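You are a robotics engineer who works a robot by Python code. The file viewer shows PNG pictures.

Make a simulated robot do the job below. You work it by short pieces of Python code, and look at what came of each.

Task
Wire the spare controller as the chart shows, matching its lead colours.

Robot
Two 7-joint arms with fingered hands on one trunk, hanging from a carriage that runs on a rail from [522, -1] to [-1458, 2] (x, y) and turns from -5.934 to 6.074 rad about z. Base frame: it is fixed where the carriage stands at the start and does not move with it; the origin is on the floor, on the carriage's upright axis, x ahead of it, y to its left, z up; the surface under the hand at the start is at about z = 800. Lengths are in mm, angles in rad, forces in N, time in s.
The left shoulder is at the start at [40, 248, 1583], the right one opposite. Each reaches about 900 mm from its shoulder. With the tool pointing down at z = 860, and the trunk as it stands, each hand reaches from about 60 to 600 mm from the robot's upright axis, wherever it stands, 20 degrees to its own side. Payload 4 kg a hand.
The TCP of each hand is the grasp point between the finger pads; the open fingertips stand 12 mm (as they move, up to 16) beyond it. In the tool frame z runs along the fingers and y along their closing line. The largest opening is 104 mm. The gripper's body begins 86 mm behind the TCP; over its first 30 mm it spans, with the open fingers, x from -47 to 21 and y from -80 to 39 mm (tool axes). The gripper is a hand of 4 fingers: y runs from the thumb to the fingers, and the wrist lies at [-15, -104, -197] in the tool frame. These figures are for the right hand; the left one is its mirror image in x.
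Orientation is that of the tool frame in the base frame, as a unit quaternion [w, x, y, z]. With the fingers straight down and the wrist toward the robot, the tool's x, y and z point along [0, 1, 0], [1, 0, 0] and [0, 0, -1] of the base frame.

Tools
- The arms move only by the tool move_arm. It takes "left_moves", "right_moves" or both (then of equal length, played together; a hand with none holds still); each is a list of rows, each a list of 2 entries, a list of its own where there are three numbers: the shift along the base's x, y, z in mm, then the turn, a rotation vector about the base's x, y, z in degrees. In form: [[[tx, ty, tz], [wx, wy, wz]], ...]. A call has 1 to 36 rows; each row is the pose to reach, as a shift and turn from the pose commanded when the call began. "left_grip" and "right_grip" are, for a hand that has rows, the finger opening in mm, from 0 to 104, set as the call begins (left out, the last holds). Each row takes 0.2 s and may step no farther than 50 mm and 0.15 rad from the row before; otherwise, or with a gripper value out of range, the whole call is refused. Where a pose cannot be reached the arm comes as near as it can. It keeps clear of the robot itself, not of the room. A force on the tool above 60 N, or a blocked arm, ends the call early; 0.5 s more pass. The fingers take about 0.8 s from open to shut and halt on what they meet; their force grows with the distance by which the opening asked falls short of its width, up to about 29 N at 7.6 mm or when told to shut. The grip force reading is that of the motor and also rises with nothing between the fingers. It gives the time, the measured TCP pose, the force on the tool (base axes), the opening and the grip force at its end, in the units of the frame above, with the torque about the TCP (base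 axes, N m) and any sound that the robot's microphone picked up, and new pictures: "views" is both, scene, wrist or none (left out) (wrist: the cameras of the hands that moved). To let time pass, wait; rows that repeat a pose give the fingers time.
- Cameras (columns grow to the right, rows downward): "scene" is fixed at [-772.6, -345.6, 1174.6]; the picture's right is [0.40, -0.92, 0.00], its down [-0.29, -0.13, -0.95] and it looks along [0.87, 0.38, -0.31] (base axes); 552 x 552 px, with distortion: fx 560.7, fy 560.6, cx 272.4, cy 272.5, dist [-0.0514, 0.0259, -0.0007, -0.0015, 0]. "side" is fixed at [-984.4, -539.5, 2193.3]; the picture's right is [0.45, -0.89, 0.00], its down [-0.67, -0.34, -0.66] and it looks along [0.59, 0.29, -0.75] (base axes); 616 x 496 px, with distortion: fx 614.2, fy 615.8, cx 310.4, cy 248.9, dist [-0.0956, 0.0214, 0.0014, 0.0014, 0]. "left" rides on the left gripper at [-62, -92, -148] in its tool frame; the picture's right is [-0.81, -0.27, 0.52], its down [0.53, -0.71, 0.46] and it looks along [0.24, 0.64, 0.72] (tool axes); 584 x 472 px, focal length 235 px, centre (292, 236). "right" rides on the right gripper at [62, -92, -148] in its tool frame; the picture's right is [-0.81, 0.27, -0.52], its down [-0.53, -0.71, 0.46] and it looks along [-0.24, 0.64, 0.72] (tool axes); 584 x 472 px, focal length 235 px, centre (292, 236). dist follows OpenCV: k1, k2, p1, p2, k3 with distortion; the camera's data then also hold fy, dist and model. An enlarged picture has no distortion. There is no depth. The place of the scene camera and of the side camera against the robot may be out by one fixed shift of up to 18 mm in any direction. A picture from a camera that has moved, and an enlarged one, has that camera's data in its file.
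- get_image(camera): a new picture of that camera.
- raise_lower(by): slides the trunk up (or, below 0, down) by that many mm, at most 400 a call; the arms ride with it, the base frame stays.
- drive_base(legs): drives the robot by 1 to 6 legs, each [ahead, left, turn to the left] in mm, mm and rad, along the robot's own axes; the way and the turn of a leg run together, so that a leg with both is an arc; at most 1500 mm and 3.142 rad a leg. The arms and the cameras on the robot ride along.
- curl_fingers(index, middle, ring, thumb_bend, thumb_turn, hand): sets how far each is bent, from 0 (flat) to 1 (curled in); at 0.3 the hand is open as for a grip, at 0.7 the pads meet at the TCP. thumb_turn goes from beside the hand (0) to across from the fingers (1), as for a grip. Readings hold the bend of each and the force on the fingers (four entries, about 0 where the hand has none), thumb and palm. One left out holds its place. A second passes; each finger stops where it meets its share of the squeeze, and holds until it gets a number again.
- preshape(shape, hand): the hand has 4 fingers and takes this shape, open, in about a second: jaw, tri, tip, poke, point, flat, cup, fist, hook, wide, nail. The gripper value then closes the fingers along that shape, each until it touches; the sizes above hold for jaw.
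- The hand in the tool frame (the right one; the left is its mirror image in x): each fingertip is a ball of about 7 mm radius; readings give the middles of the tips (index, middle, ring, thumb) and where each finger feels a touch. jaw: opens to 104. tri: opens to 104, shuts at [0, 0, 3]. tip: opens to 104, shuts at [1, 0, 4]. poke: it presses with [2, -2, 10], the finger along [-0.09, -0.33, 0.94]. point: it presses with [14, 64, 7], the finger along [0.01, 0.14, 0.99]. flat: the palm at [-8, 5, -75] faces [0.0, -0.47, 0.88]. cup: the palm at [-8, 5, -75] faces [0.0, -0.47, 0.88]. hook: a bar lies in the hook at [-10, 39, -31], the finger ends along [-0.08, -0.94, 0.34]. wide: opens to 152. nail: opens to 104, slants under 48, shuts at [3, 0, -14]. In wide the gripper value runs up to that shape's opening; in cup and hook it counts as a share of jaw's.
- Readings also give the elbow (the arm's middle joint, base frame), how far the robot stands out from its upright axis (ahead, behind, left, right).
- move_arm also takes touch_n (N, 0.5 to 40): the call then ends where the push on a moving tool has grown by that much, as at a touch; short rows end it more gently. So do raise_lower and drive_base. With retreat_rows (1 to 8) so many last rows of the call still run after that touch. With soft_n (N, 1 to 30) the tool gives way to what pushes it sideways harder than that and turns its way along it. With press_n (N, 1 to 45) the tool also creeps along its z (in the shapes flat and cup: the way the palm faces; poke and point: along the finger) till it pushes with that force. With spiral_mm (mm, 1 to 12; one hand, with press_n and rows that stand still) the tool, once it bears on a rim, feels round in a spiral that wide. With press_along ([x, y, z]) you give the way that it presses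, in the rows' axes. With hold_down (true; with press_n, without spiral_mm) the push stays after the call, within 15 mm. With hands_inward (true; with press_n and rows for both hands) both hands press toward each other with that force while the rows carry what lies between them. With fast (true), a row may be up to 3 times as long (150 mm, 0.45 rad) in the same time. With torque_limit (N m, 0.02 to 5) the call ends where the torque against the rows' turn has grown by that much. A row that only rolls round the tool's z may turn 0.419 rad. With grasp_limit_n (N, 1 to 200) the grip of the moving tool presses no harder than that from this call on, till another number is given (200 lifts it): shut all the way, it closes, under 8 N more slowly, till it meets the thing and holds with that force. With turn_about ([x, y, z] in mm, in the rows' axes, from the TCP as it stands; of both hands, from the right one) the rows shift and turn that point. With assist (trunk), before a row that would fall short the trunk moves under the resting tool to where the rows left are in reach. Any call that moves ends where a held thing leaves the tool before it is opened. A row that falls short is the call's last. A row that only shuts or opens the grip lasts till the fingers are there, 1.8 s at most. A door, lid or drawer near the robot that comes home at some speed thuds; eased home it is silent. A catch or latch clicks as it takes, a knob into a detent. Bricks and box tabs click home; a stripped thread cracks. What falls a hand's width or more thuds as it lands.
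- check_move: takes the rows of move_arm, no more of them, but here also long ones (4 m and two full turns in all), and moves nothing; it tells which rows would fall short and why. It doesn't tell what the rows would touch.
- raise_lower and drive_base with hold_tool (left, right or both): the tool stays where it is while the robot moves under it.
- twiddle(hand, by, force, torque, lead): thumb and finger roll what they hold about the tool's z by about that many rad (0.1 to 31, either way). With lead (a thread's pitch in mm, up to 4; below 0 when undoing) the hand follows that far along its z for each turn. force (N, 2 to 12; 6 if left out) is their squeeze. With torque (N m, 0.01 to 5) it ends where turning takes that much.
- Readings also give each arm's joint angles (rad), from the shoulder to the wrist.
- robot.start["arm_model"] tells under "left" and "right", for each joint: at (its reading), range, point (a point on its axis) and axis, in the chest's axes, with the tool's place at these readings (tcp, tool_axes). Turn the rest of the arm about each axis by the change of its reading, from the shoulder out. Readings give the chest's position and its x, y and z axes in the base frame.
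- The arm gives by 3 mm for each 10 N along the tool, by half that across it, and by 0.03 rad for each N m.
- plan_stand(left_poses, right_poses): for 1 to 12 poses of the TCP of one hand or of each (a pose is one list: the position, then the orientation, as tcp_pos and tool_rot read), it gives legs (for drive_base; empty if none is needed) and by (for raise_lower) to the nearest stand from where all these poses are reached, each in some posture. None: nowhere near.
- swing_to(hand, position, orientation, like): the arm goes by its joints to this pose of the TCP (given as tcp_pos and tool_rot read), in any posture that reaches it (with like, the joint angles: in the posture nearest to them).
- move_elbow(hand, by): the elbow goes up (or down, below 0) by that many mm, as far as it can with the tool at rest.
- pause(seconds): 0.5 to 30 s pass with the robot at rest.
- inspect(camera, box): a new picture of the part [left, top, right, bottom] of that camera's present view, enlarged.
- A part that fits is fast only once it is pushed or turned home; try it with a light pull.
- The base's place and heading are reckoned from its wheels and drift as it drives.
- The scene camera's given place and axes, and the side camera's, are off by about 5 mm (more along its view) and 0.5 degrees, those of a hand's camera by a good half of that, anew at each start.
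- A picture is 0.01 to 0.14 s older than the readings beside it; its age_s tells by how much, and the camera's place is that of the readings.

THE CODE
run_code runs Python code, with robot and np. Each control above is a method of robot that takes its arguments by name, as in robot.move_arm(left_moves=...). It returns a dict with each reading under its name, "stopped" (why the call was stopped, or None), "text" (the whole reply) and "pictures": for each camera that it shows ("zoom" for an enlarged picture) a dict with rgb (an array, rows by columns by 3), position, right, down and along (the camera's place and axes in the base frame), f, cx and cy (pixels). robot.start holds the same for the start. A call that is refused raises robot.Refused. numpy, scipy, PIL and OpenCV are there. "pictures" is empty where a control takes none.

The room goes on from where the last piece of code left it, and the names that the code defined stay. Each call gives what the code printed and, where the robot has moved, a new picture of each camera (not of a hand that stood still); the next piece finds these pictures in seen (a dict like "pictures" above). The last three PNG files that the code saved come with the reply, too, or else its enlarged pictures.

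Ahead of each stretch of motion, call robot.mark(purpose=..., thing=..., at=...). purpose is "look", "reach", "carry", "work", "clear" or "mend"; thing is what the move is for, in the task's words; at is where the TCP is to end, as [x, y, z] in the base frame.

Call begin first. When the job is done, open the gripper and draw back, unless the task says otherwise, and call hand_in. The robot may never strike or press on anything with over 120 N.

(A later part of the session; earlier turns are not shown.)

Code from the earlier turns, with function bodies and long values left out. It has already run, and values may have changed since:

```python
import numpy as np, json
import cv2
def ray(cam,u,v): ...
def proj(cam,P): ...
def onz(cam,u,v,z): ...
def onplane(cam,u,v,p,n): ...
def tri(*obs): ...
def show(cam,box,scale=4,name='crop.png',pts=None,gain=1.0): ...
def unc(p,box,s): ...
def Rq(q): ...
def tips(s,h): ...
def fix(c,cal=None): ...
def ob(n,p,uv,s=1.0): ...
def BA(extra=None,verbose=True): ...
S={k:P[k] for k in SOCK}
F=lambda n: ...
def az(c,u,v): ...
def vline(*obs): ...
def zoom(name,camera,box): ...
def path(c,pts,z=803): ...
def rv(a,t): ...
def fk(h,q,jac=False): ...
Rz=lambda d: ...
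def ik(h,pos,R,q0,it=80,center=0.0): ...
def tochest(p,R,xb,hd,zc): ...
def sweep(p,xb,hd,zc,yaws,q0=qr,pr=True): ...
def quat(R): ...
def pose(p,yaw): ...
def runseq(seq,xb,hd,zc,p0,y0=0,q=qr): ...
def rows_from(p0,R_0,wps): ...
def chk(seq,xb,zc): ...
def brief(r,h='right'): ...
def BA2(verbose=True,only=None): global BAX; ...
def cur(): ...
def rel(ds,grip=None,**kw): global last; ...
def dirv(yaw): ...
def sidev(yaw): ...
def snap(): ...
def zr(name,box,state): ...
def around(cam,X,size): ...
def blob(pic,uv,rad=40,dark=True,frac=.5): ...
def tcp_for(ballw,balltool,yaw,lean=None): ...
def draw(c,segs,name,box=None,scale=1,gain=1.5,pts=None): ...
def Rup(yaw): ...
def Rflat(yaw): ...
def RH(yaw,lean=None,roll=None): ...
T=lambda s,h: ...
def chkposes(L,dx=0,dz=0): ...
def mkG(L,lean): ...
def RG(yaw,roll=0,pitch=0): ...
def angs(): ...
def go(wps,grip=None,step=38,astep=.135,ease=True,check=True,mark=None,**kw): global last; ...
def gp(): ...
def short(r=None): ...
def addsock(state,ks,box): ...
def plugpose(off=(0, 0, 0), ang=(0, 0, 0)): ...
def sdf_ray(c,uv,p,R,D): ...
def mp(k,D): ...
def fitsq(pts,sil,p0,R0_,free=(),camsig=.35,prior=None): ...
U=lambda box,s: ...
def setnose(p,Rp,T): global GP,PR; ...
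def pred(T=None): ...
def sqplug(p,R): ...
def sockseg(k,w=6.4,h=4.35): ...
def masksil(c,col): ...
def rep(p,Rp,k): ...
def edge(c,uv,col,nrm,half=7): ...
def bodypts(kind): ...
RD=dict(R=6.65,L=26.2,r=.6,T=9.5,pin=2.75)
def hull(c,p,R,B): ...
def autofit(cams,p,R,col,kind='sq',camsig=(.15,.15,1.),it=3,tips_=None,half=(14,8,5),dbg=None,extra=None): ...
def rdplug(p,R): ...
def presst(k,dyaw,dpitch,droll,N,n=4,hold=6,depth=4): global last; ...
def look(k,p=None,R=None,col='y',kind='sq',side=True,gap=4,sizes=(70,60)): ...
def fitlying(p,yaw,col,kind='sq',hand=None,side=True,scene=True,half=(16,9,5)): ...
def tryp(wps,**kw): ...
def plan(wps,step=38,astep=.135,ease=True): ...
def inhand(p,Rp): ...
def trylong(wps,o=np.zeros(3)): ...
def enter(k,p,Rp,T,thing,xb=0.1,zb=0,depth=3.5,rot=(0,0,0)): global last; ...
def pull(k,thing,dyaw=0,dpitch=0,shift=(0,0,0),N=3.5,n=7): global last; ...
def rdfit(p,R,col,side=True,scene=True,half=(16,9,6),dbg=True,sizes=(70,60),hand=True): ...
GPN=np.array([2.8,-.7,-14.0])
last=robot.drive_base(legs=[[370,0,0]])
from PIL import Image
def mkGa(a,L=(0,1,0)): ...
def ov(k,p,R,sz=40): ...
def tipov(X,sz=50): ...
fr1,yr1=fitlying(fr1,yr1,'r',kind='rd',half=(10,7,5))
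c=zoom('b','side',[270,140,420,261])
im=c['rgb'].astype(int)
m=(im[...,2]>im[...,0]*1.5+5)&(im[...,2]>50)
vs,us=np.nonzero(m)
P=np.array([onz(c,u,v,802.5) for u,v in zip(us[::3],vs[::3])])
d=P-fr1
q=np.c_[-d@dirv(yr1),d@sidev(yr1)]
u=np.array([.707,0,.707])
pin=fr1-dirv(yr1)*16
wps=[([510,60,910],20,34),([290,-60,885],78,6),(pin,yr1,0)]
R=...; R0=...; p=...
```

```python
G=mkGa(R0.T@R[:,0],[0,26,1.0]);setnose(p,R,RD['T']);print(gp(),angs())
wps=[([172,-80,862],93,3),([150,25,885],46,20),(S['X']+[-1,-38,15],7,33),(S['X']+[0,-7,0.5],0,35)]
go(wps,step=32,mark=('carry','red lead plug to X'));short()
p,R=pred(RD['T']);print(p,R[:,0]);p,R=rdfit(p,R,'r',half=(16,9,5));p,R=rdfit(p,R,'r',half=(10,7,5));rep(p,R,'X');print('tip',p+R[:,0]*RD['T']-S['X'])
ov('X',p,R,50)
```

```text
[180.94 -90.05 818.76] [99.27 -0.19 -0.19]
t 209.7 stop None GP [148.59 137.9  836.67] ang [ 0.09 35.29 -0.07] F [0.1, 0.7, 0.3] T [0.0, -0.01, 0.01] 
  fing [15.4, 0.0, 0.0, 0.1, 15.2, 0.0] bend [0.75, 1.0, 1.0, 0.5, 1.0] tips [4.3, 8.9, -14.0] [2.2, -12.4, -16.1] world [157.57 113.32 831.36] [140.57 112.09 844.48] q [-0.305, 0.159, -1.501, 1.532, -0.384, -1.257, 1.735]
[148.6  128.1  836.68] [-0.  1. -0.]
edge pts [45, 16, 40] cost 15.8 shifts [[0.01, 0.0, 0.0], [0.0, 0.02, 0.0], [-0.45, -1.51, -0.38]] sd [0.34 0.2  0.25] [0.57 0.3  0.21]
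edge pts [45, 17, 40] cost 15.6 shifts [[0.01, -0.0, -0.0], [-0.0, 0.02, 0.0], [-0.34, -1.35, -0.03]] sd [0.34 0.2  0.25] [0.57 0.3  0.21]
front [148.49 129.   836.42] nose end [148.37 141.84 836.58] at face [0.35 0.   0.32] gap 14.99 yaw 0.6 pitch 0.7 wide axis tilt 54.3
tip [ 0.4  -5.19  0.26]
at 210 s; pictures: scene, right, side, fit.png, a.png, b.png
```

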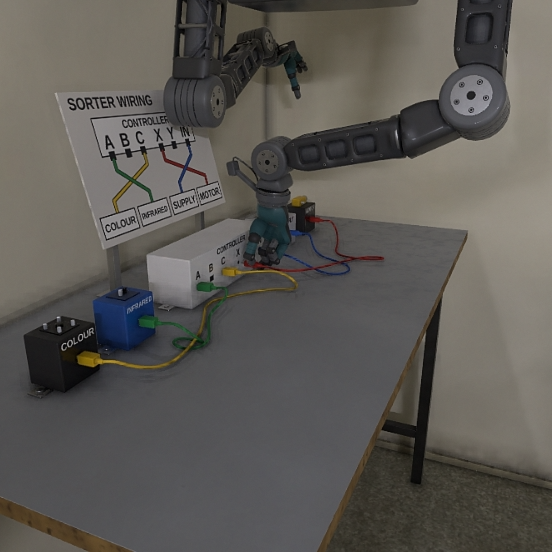

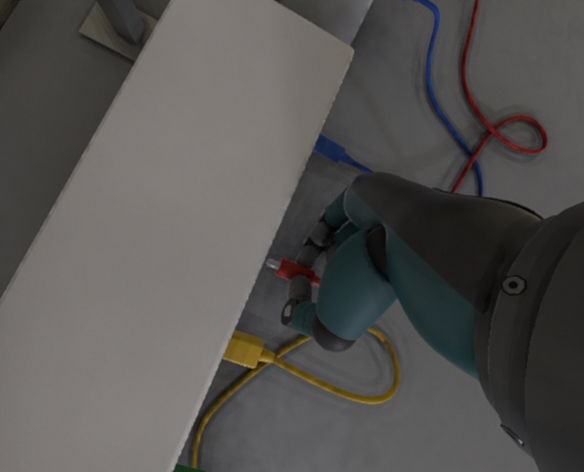

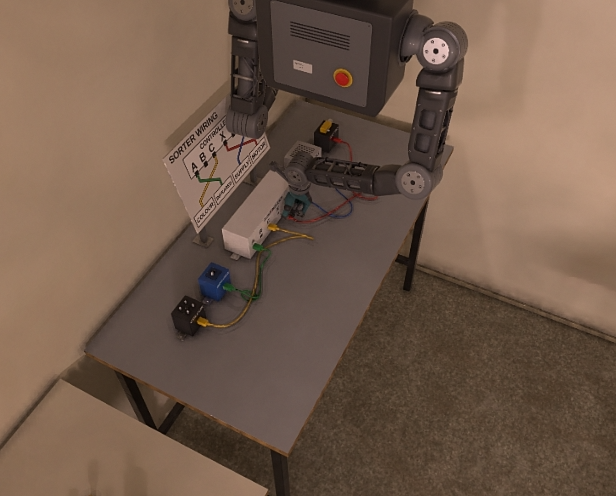

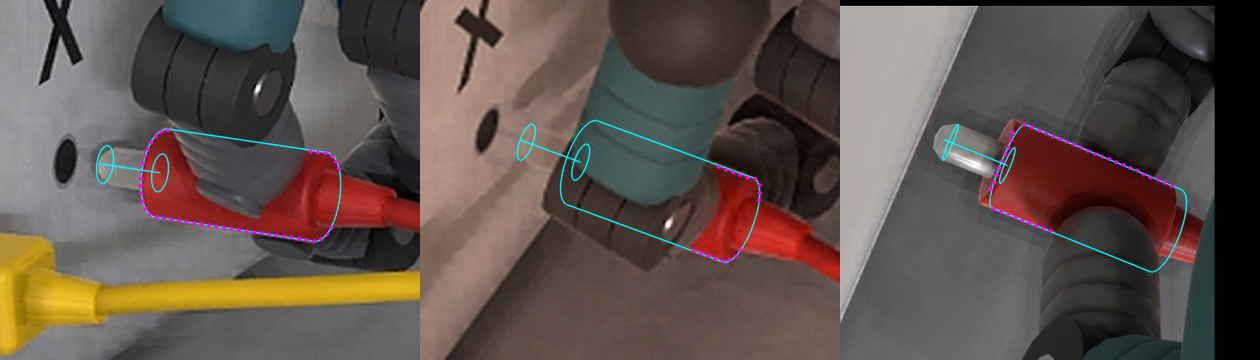

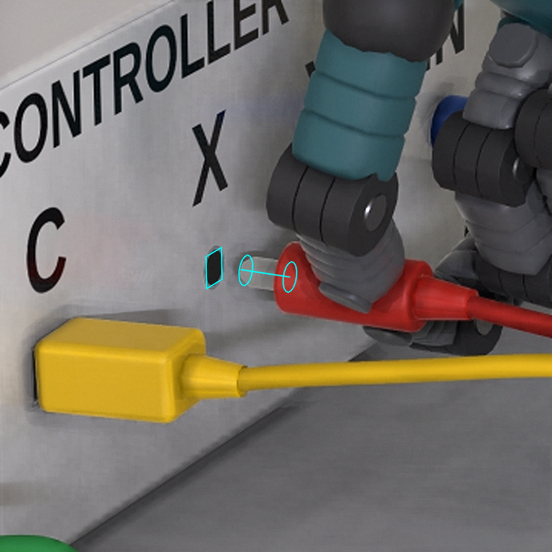

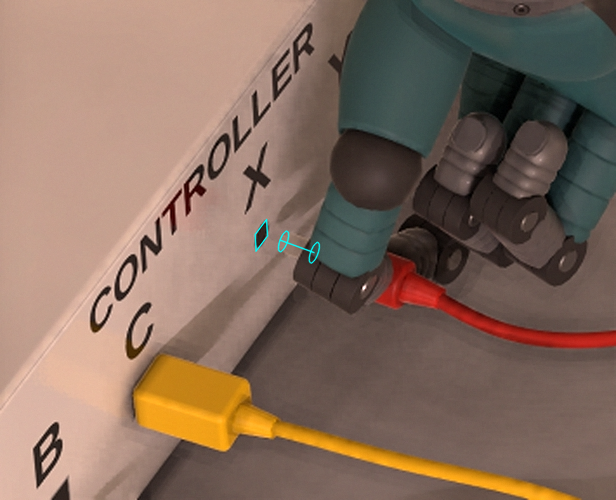

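```python
setnose(p,R,RD['T'])
enter('X',p,R,RD['T'],'red lead plug into X',xb=0,zb=0.1,depth=6.5,rot=(-1,0,-.5))
p,R=pred(RD['T']);p,R=rdfit(p,R,'r',half=(14,7,5));rep(p,R,'X');print('tip',p+R[:,0]*RD['T']-S['X'])
```

```text
shift [-0.4   5.19 -0.16]
t 211.0 stop None GP [148.09 146.71 836.03] ang [-0.5  35.38 -0.92] F [-0.4, -3.7, 0.1] T [0.06, -0.01, -0.03] 
  fing [11.8, 0.0, 0.0, 0.0, 12.1, 0.1] bend [0.75, 1.0, 1.0, 0.5, 1.0] tips [3.8, 9.7, -13.5] [2.2, -12.4, -16.1] world [157.32 120.59 830.32] [140.01 120.21 844.38] q [-0.309, 0.119, -1.496, 1.494, -0.389, -1.274, 1.735]
edge pts [45, 16, 30] cost 12.2 shifts [[0.02, -0.01, 0.0], [-0.01, 0.03, 0.0], [-0.46, -1.47, -0.33]] sd [0.34 0.21 0.25] [0.57 0.35 0.21]
front [148.17 137.48 836.18] nose end [148.14 150.31 836.65] at face [0.15 0.   0.14] gap 6.51 yaw 0.2 pitch 2.1 wide axis tilt 54.2
tip [0.15 3.28 0.26]
at 211 s; pictures: scene, right, side, fit.png
```

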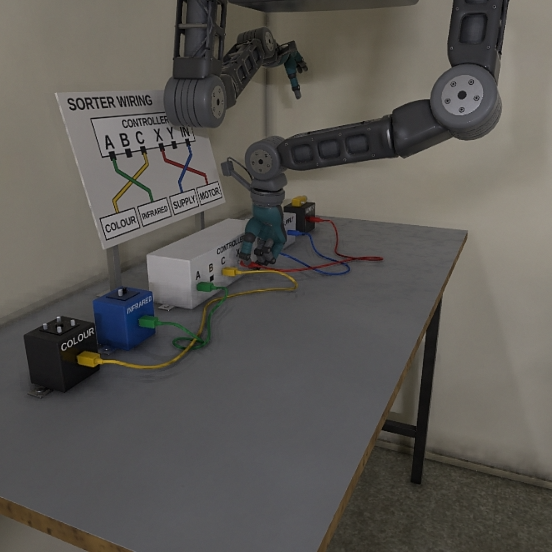

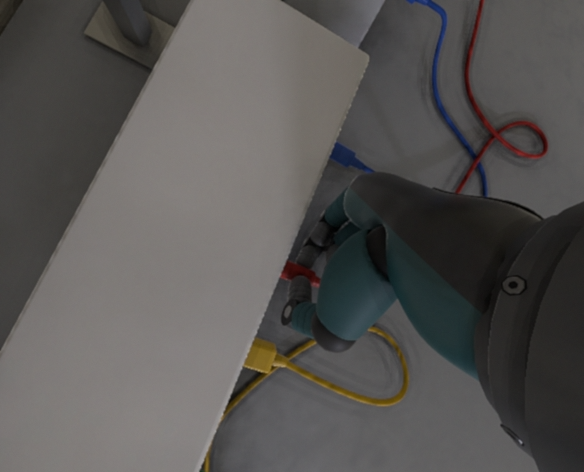

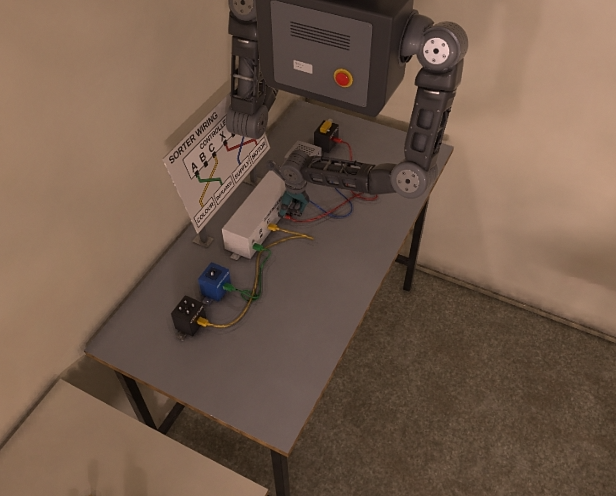

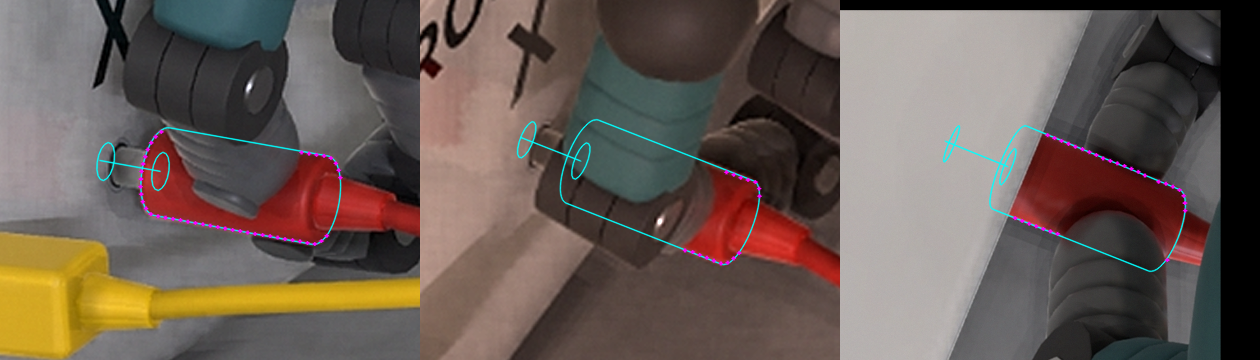

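```python
robot.mark(purpose='work',thing='press red plug home in X',at=(cur()[0]+[0,6.5,0]).round(1).tolist())
presst('X',-1.2,-4.3,0,15,n=5,hold=5,depth=3)
snapd='snap' in last['text']
p,R=rdfit(S['X']+[0,-1,0],R,'r',half=(14,9,5),hand=False);rep(p,R,'X');Image.open('fit.png').save('fit2.png')
if snapd:
    pull('X','red plug in X',1.5,3,shift=(0,0,-1.5))
    p,R=rdfit(S['X']+[0,0,0],R,'r',half=(12,8,5),hand=False);rep(p,R,'X')
```

```text
t 213.3 stop None GP [147.85 155.41 834.5 ] ang [-2.21 35.04 -5.65] F [0.9, -12.8, 1.1] T [0.16, 0.0, -0.05] 
  fing [15.5, 0.0, 0.0, 0.0, 16.2, 0.0] bend [0.75, 1.0, 1.0, 0.5, 1.0] tips [3.8, 9.7, -13.5] [1.5, -12.8, -15.6] world [156.32 128.65 831.01] [138.24 129.36 844.75] q [-0.326, 0.037, -1.484, 1.422, -0.415, -1.361, 1.745] heard: snap
edge pts [44, 20] cost 9.4 shifts [[0.0, 0.01, 0.01], [-0.0, -0.01, -0.01]] sd [0.49 0.22 0.29] [0.57 1.15 0.34]
front [148.25 144.43 836.44] nose end [148.41 157.27 836.51] at face [0.24 0.   0.16] gap -0.44 yaw -0.7 pitch 0.3 wide axis tilt 54.2
t 214.9 stop None GP [148.26 151.48 836.62] ang [-0.76 35.1  -1.86] F [-2.2, 3.9, 1.1] T [-0.01, 0.02, 0.07] 
  fing [15.3, 0.0, 0.0, 0.0, 17.0, 0.0] bend [0.75, 1.0, 1.0, 0.5, 1.0] tips [4.1, 9.2, -12.4] [3.4, -12.0, -14.8] world [156.44 125.74 830.75] [139.85 126.5  844.16] q [-0.319, 0.099, -1.489, 1.48, -0.403, -1.295, 1.73]
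edge pts [45, 18] cost 12.3 shifts [[-0.0, 0.03, 0.01], [0.01, -0.03, -0.01]] sd [0.45 0.22 0.28] [0.57 0.92 0.31]
front [148.45 144.25 836.39] nose end [149.16 157.07 836.07] at face [0.43 0.   0.12] gap -0.26 yaw -3.2 pitch -1.4 wide axis tilt 54.2
at 215 s; pictures: scene, right, side, fit2.png, fit.png
```

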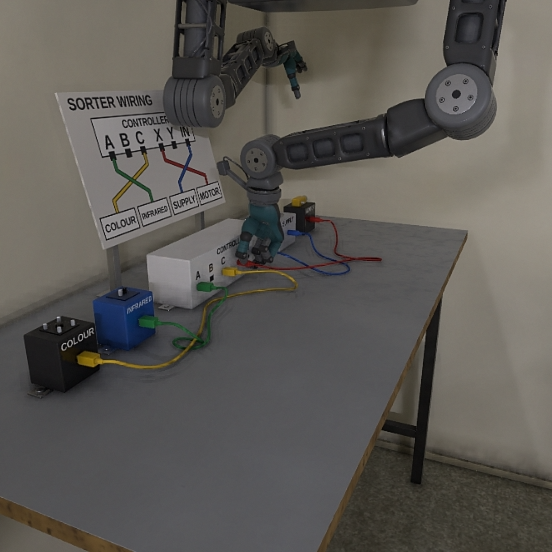

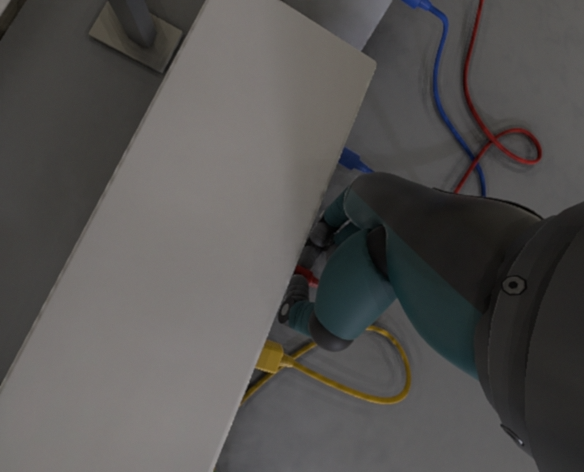

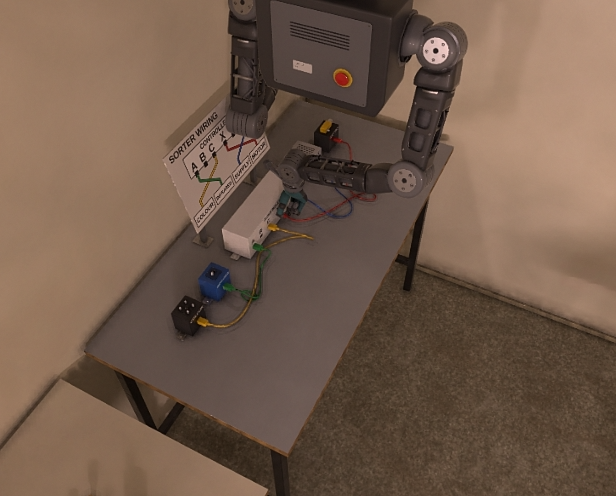

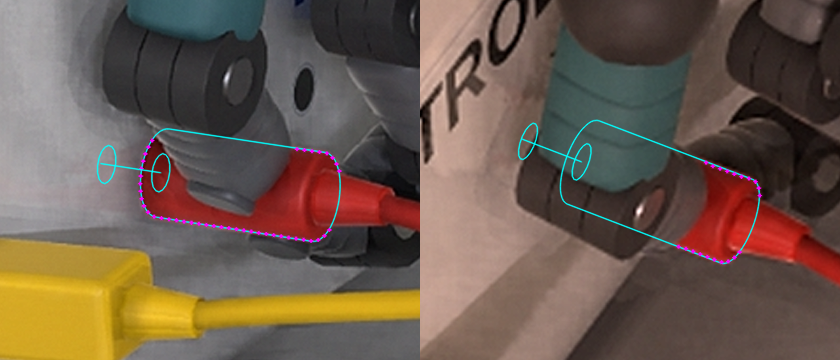

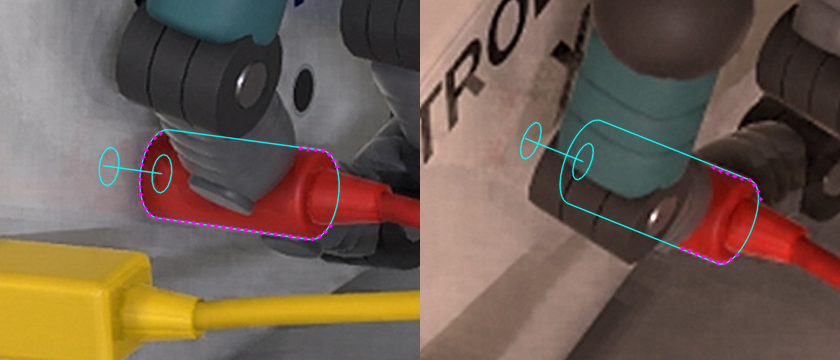

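```python
u=np.array([.574,0,.819])
robot.mark(purpose='clear',thing='red plug in X',at=(cur()[0]+u*36+[0,-14,10]).round(1).tolist())
rel([[0,0,0],[0,0,0],u*4+[0,-1,0],u*15+[0,-5,1],u*36+[0,-14,10]],grip=19);short()
wps=[([195,70,935],12,28),([260,-70,1000],35,18)]
go(wps,grip=90,mark=('clear','draw the hand back from the wired controller'));short()
```

```text
t 217.8 stop None GP [168.76 135.32 874.97] ang [-0.56 35.09 -1.97] F [-1.1, 0.4, 0.7] T [-0.01, -0.01, 0.01] 
  fing [0.0, 0.0, 0.0, 0.0, 0.0, 0.1] bend [0.72, 0.93, 0.95, 0.5, 1.0] tips [3.2, 17.2, -12.6] [1.5, -17.2, -15.2] world [183.71 108.01 864.92] [156.01 108.83 885.55] q [-0.323, 0.175, -1.463, 1.679, -0.382, -1.398, 1.658]
t 219.9 stop None GP [ 260.82  -68.91 1000.16] ang [34.84 18.12 -0.28] F [0.2, 0.3, 1.2] T [-0.02, 0.01, 0.04] 
  fing [0.0, 0.0, 0.1, 0.0, 0.1, 0.0] bend [0.35, 0.93, 0.95, 0.37, 0.98] tips [-0.4, 52.3, 3.2] [0.1, -52.6, 3.0] world [316.35 -66.51 969.07] [ 230.02 -118.57  998.08] q [-0.033, 0.998, -1.545, 2.501, -0.276, -1.206, 1.138]
at 220 s; pictures: scene, right, side
```

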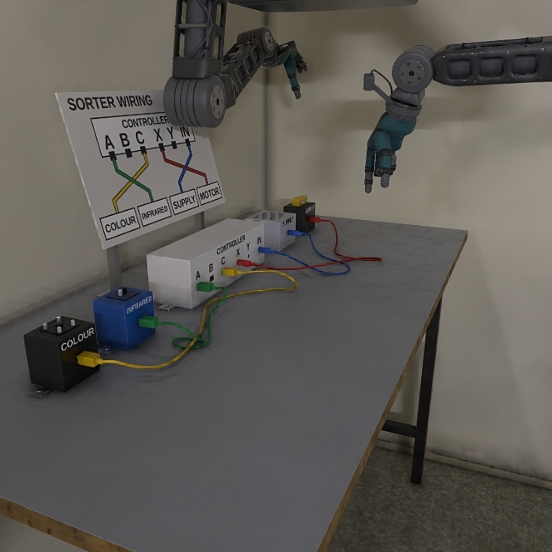

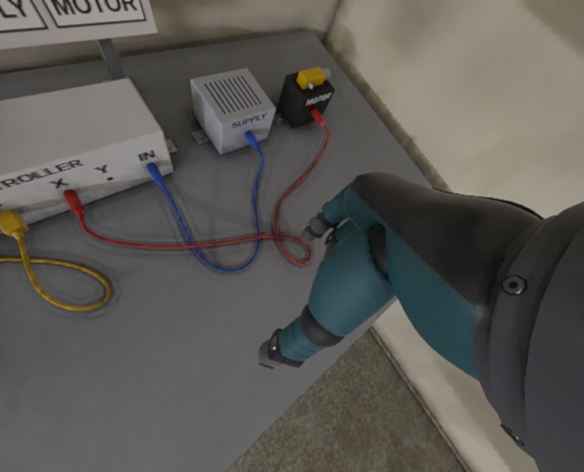

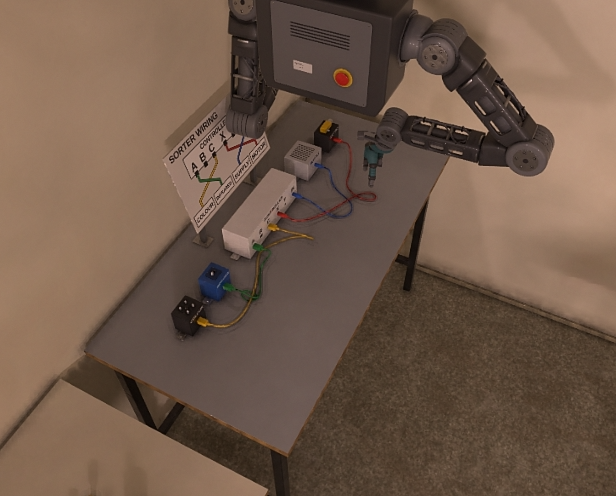

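```python
print(list(S))
rows=[]
for cam,sz in (('scene',44),('side',36)):
    ims=[]
    for k in S:
        if k in ('B','Y'):continue
        c=zoom('v',cam,around(cam,S[k]+[0,-10,4],sz*(1.5 if cam=='scene' and S[k][0]<-50 else 1)));im=c['rgb'];h,w=im.shape[:2];m=min(h,w);im=im[(h-m)//2:(h+m)//2,(w-m)//2:(w+m)//2]
        ims.append(np.clip(cv2.resize(im,(330,330),interpolation=cv2.INTER_AREA)*1.5,0,255).astype(np.uint8))
    Image.fromarray(np.vstack([np.hstack(ims[:4]),np.hstack(ims[4:8])])).save('v_'+cam+'.png')
c=zoom('v','scene',[15,80,335,400]);draw(c,[],'all.png',scale=1.6,gain=1.3)
```

```text
['COL', 'IR', 'A', 'B', 'C', 'X', 'Y', 'IN', 'SUP', 'MOT']
at 220 s; pictures: v_scene.png, v_side.png, all.png
```

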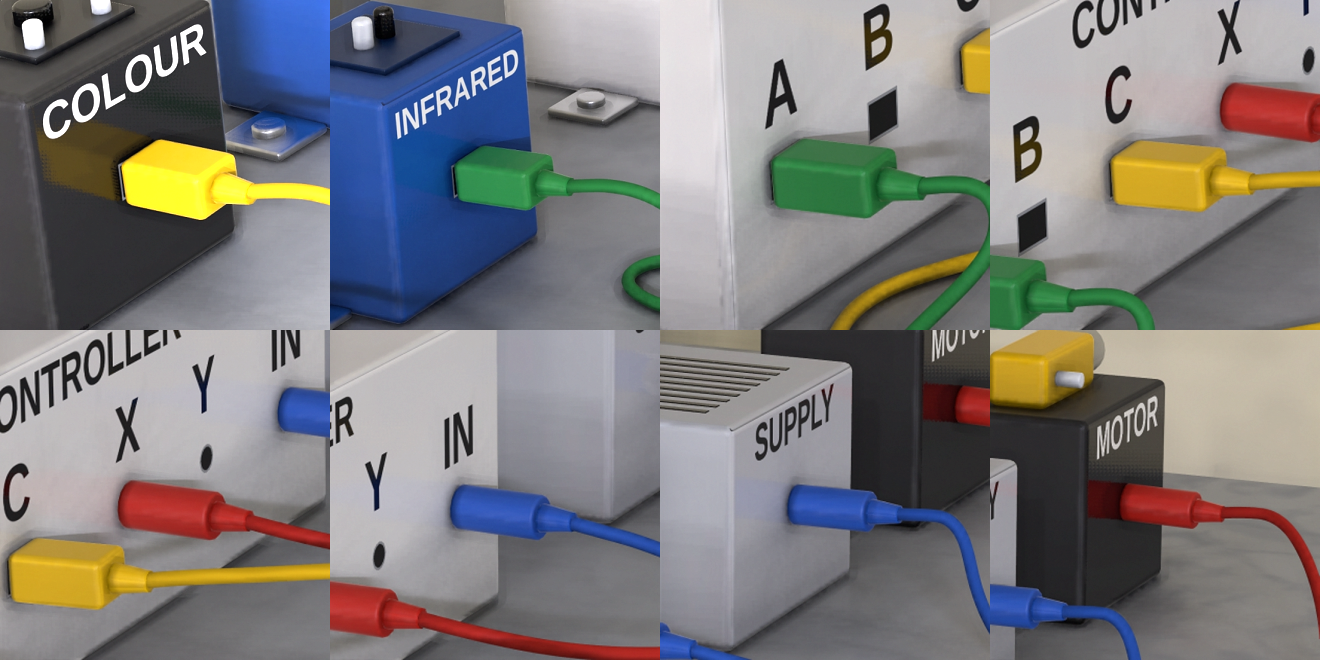

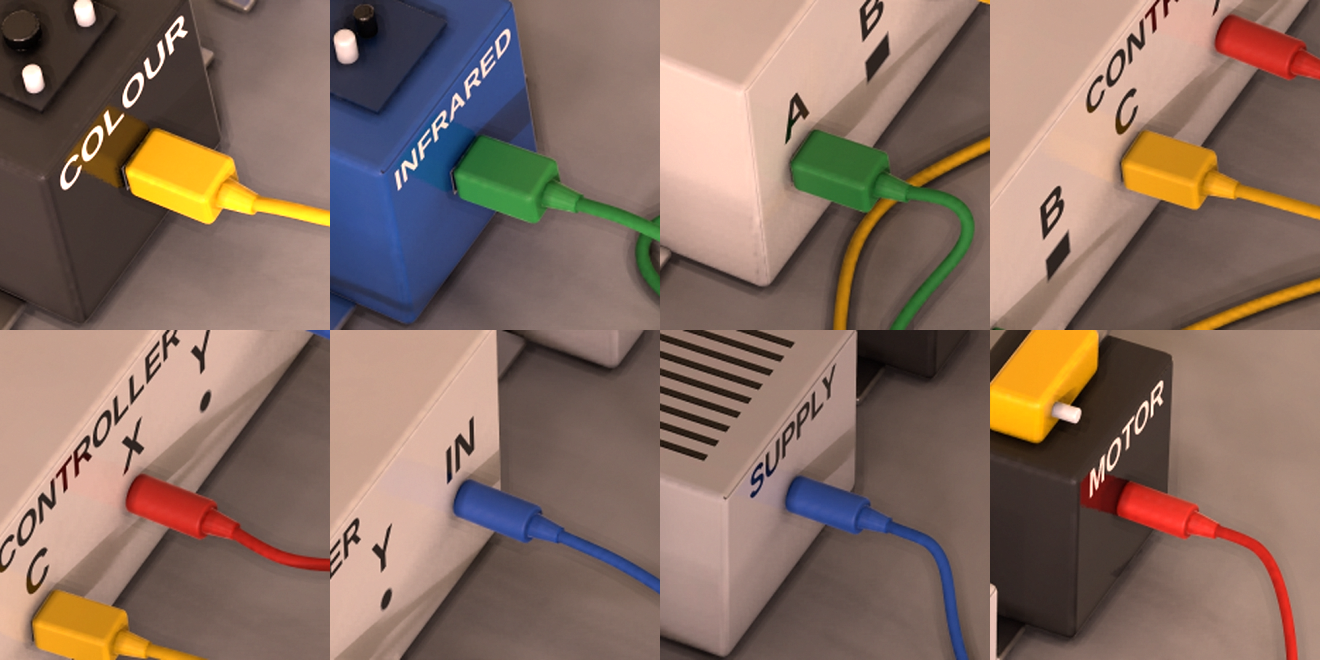

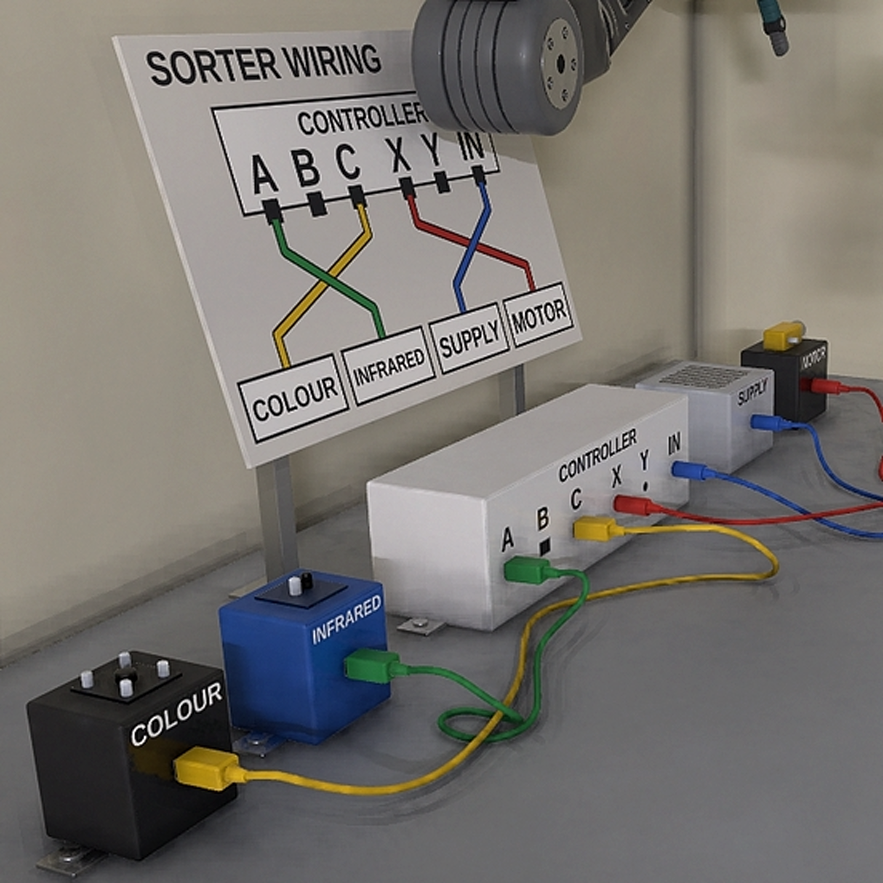

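Request:
hand_in()

```text
Handed in.
```

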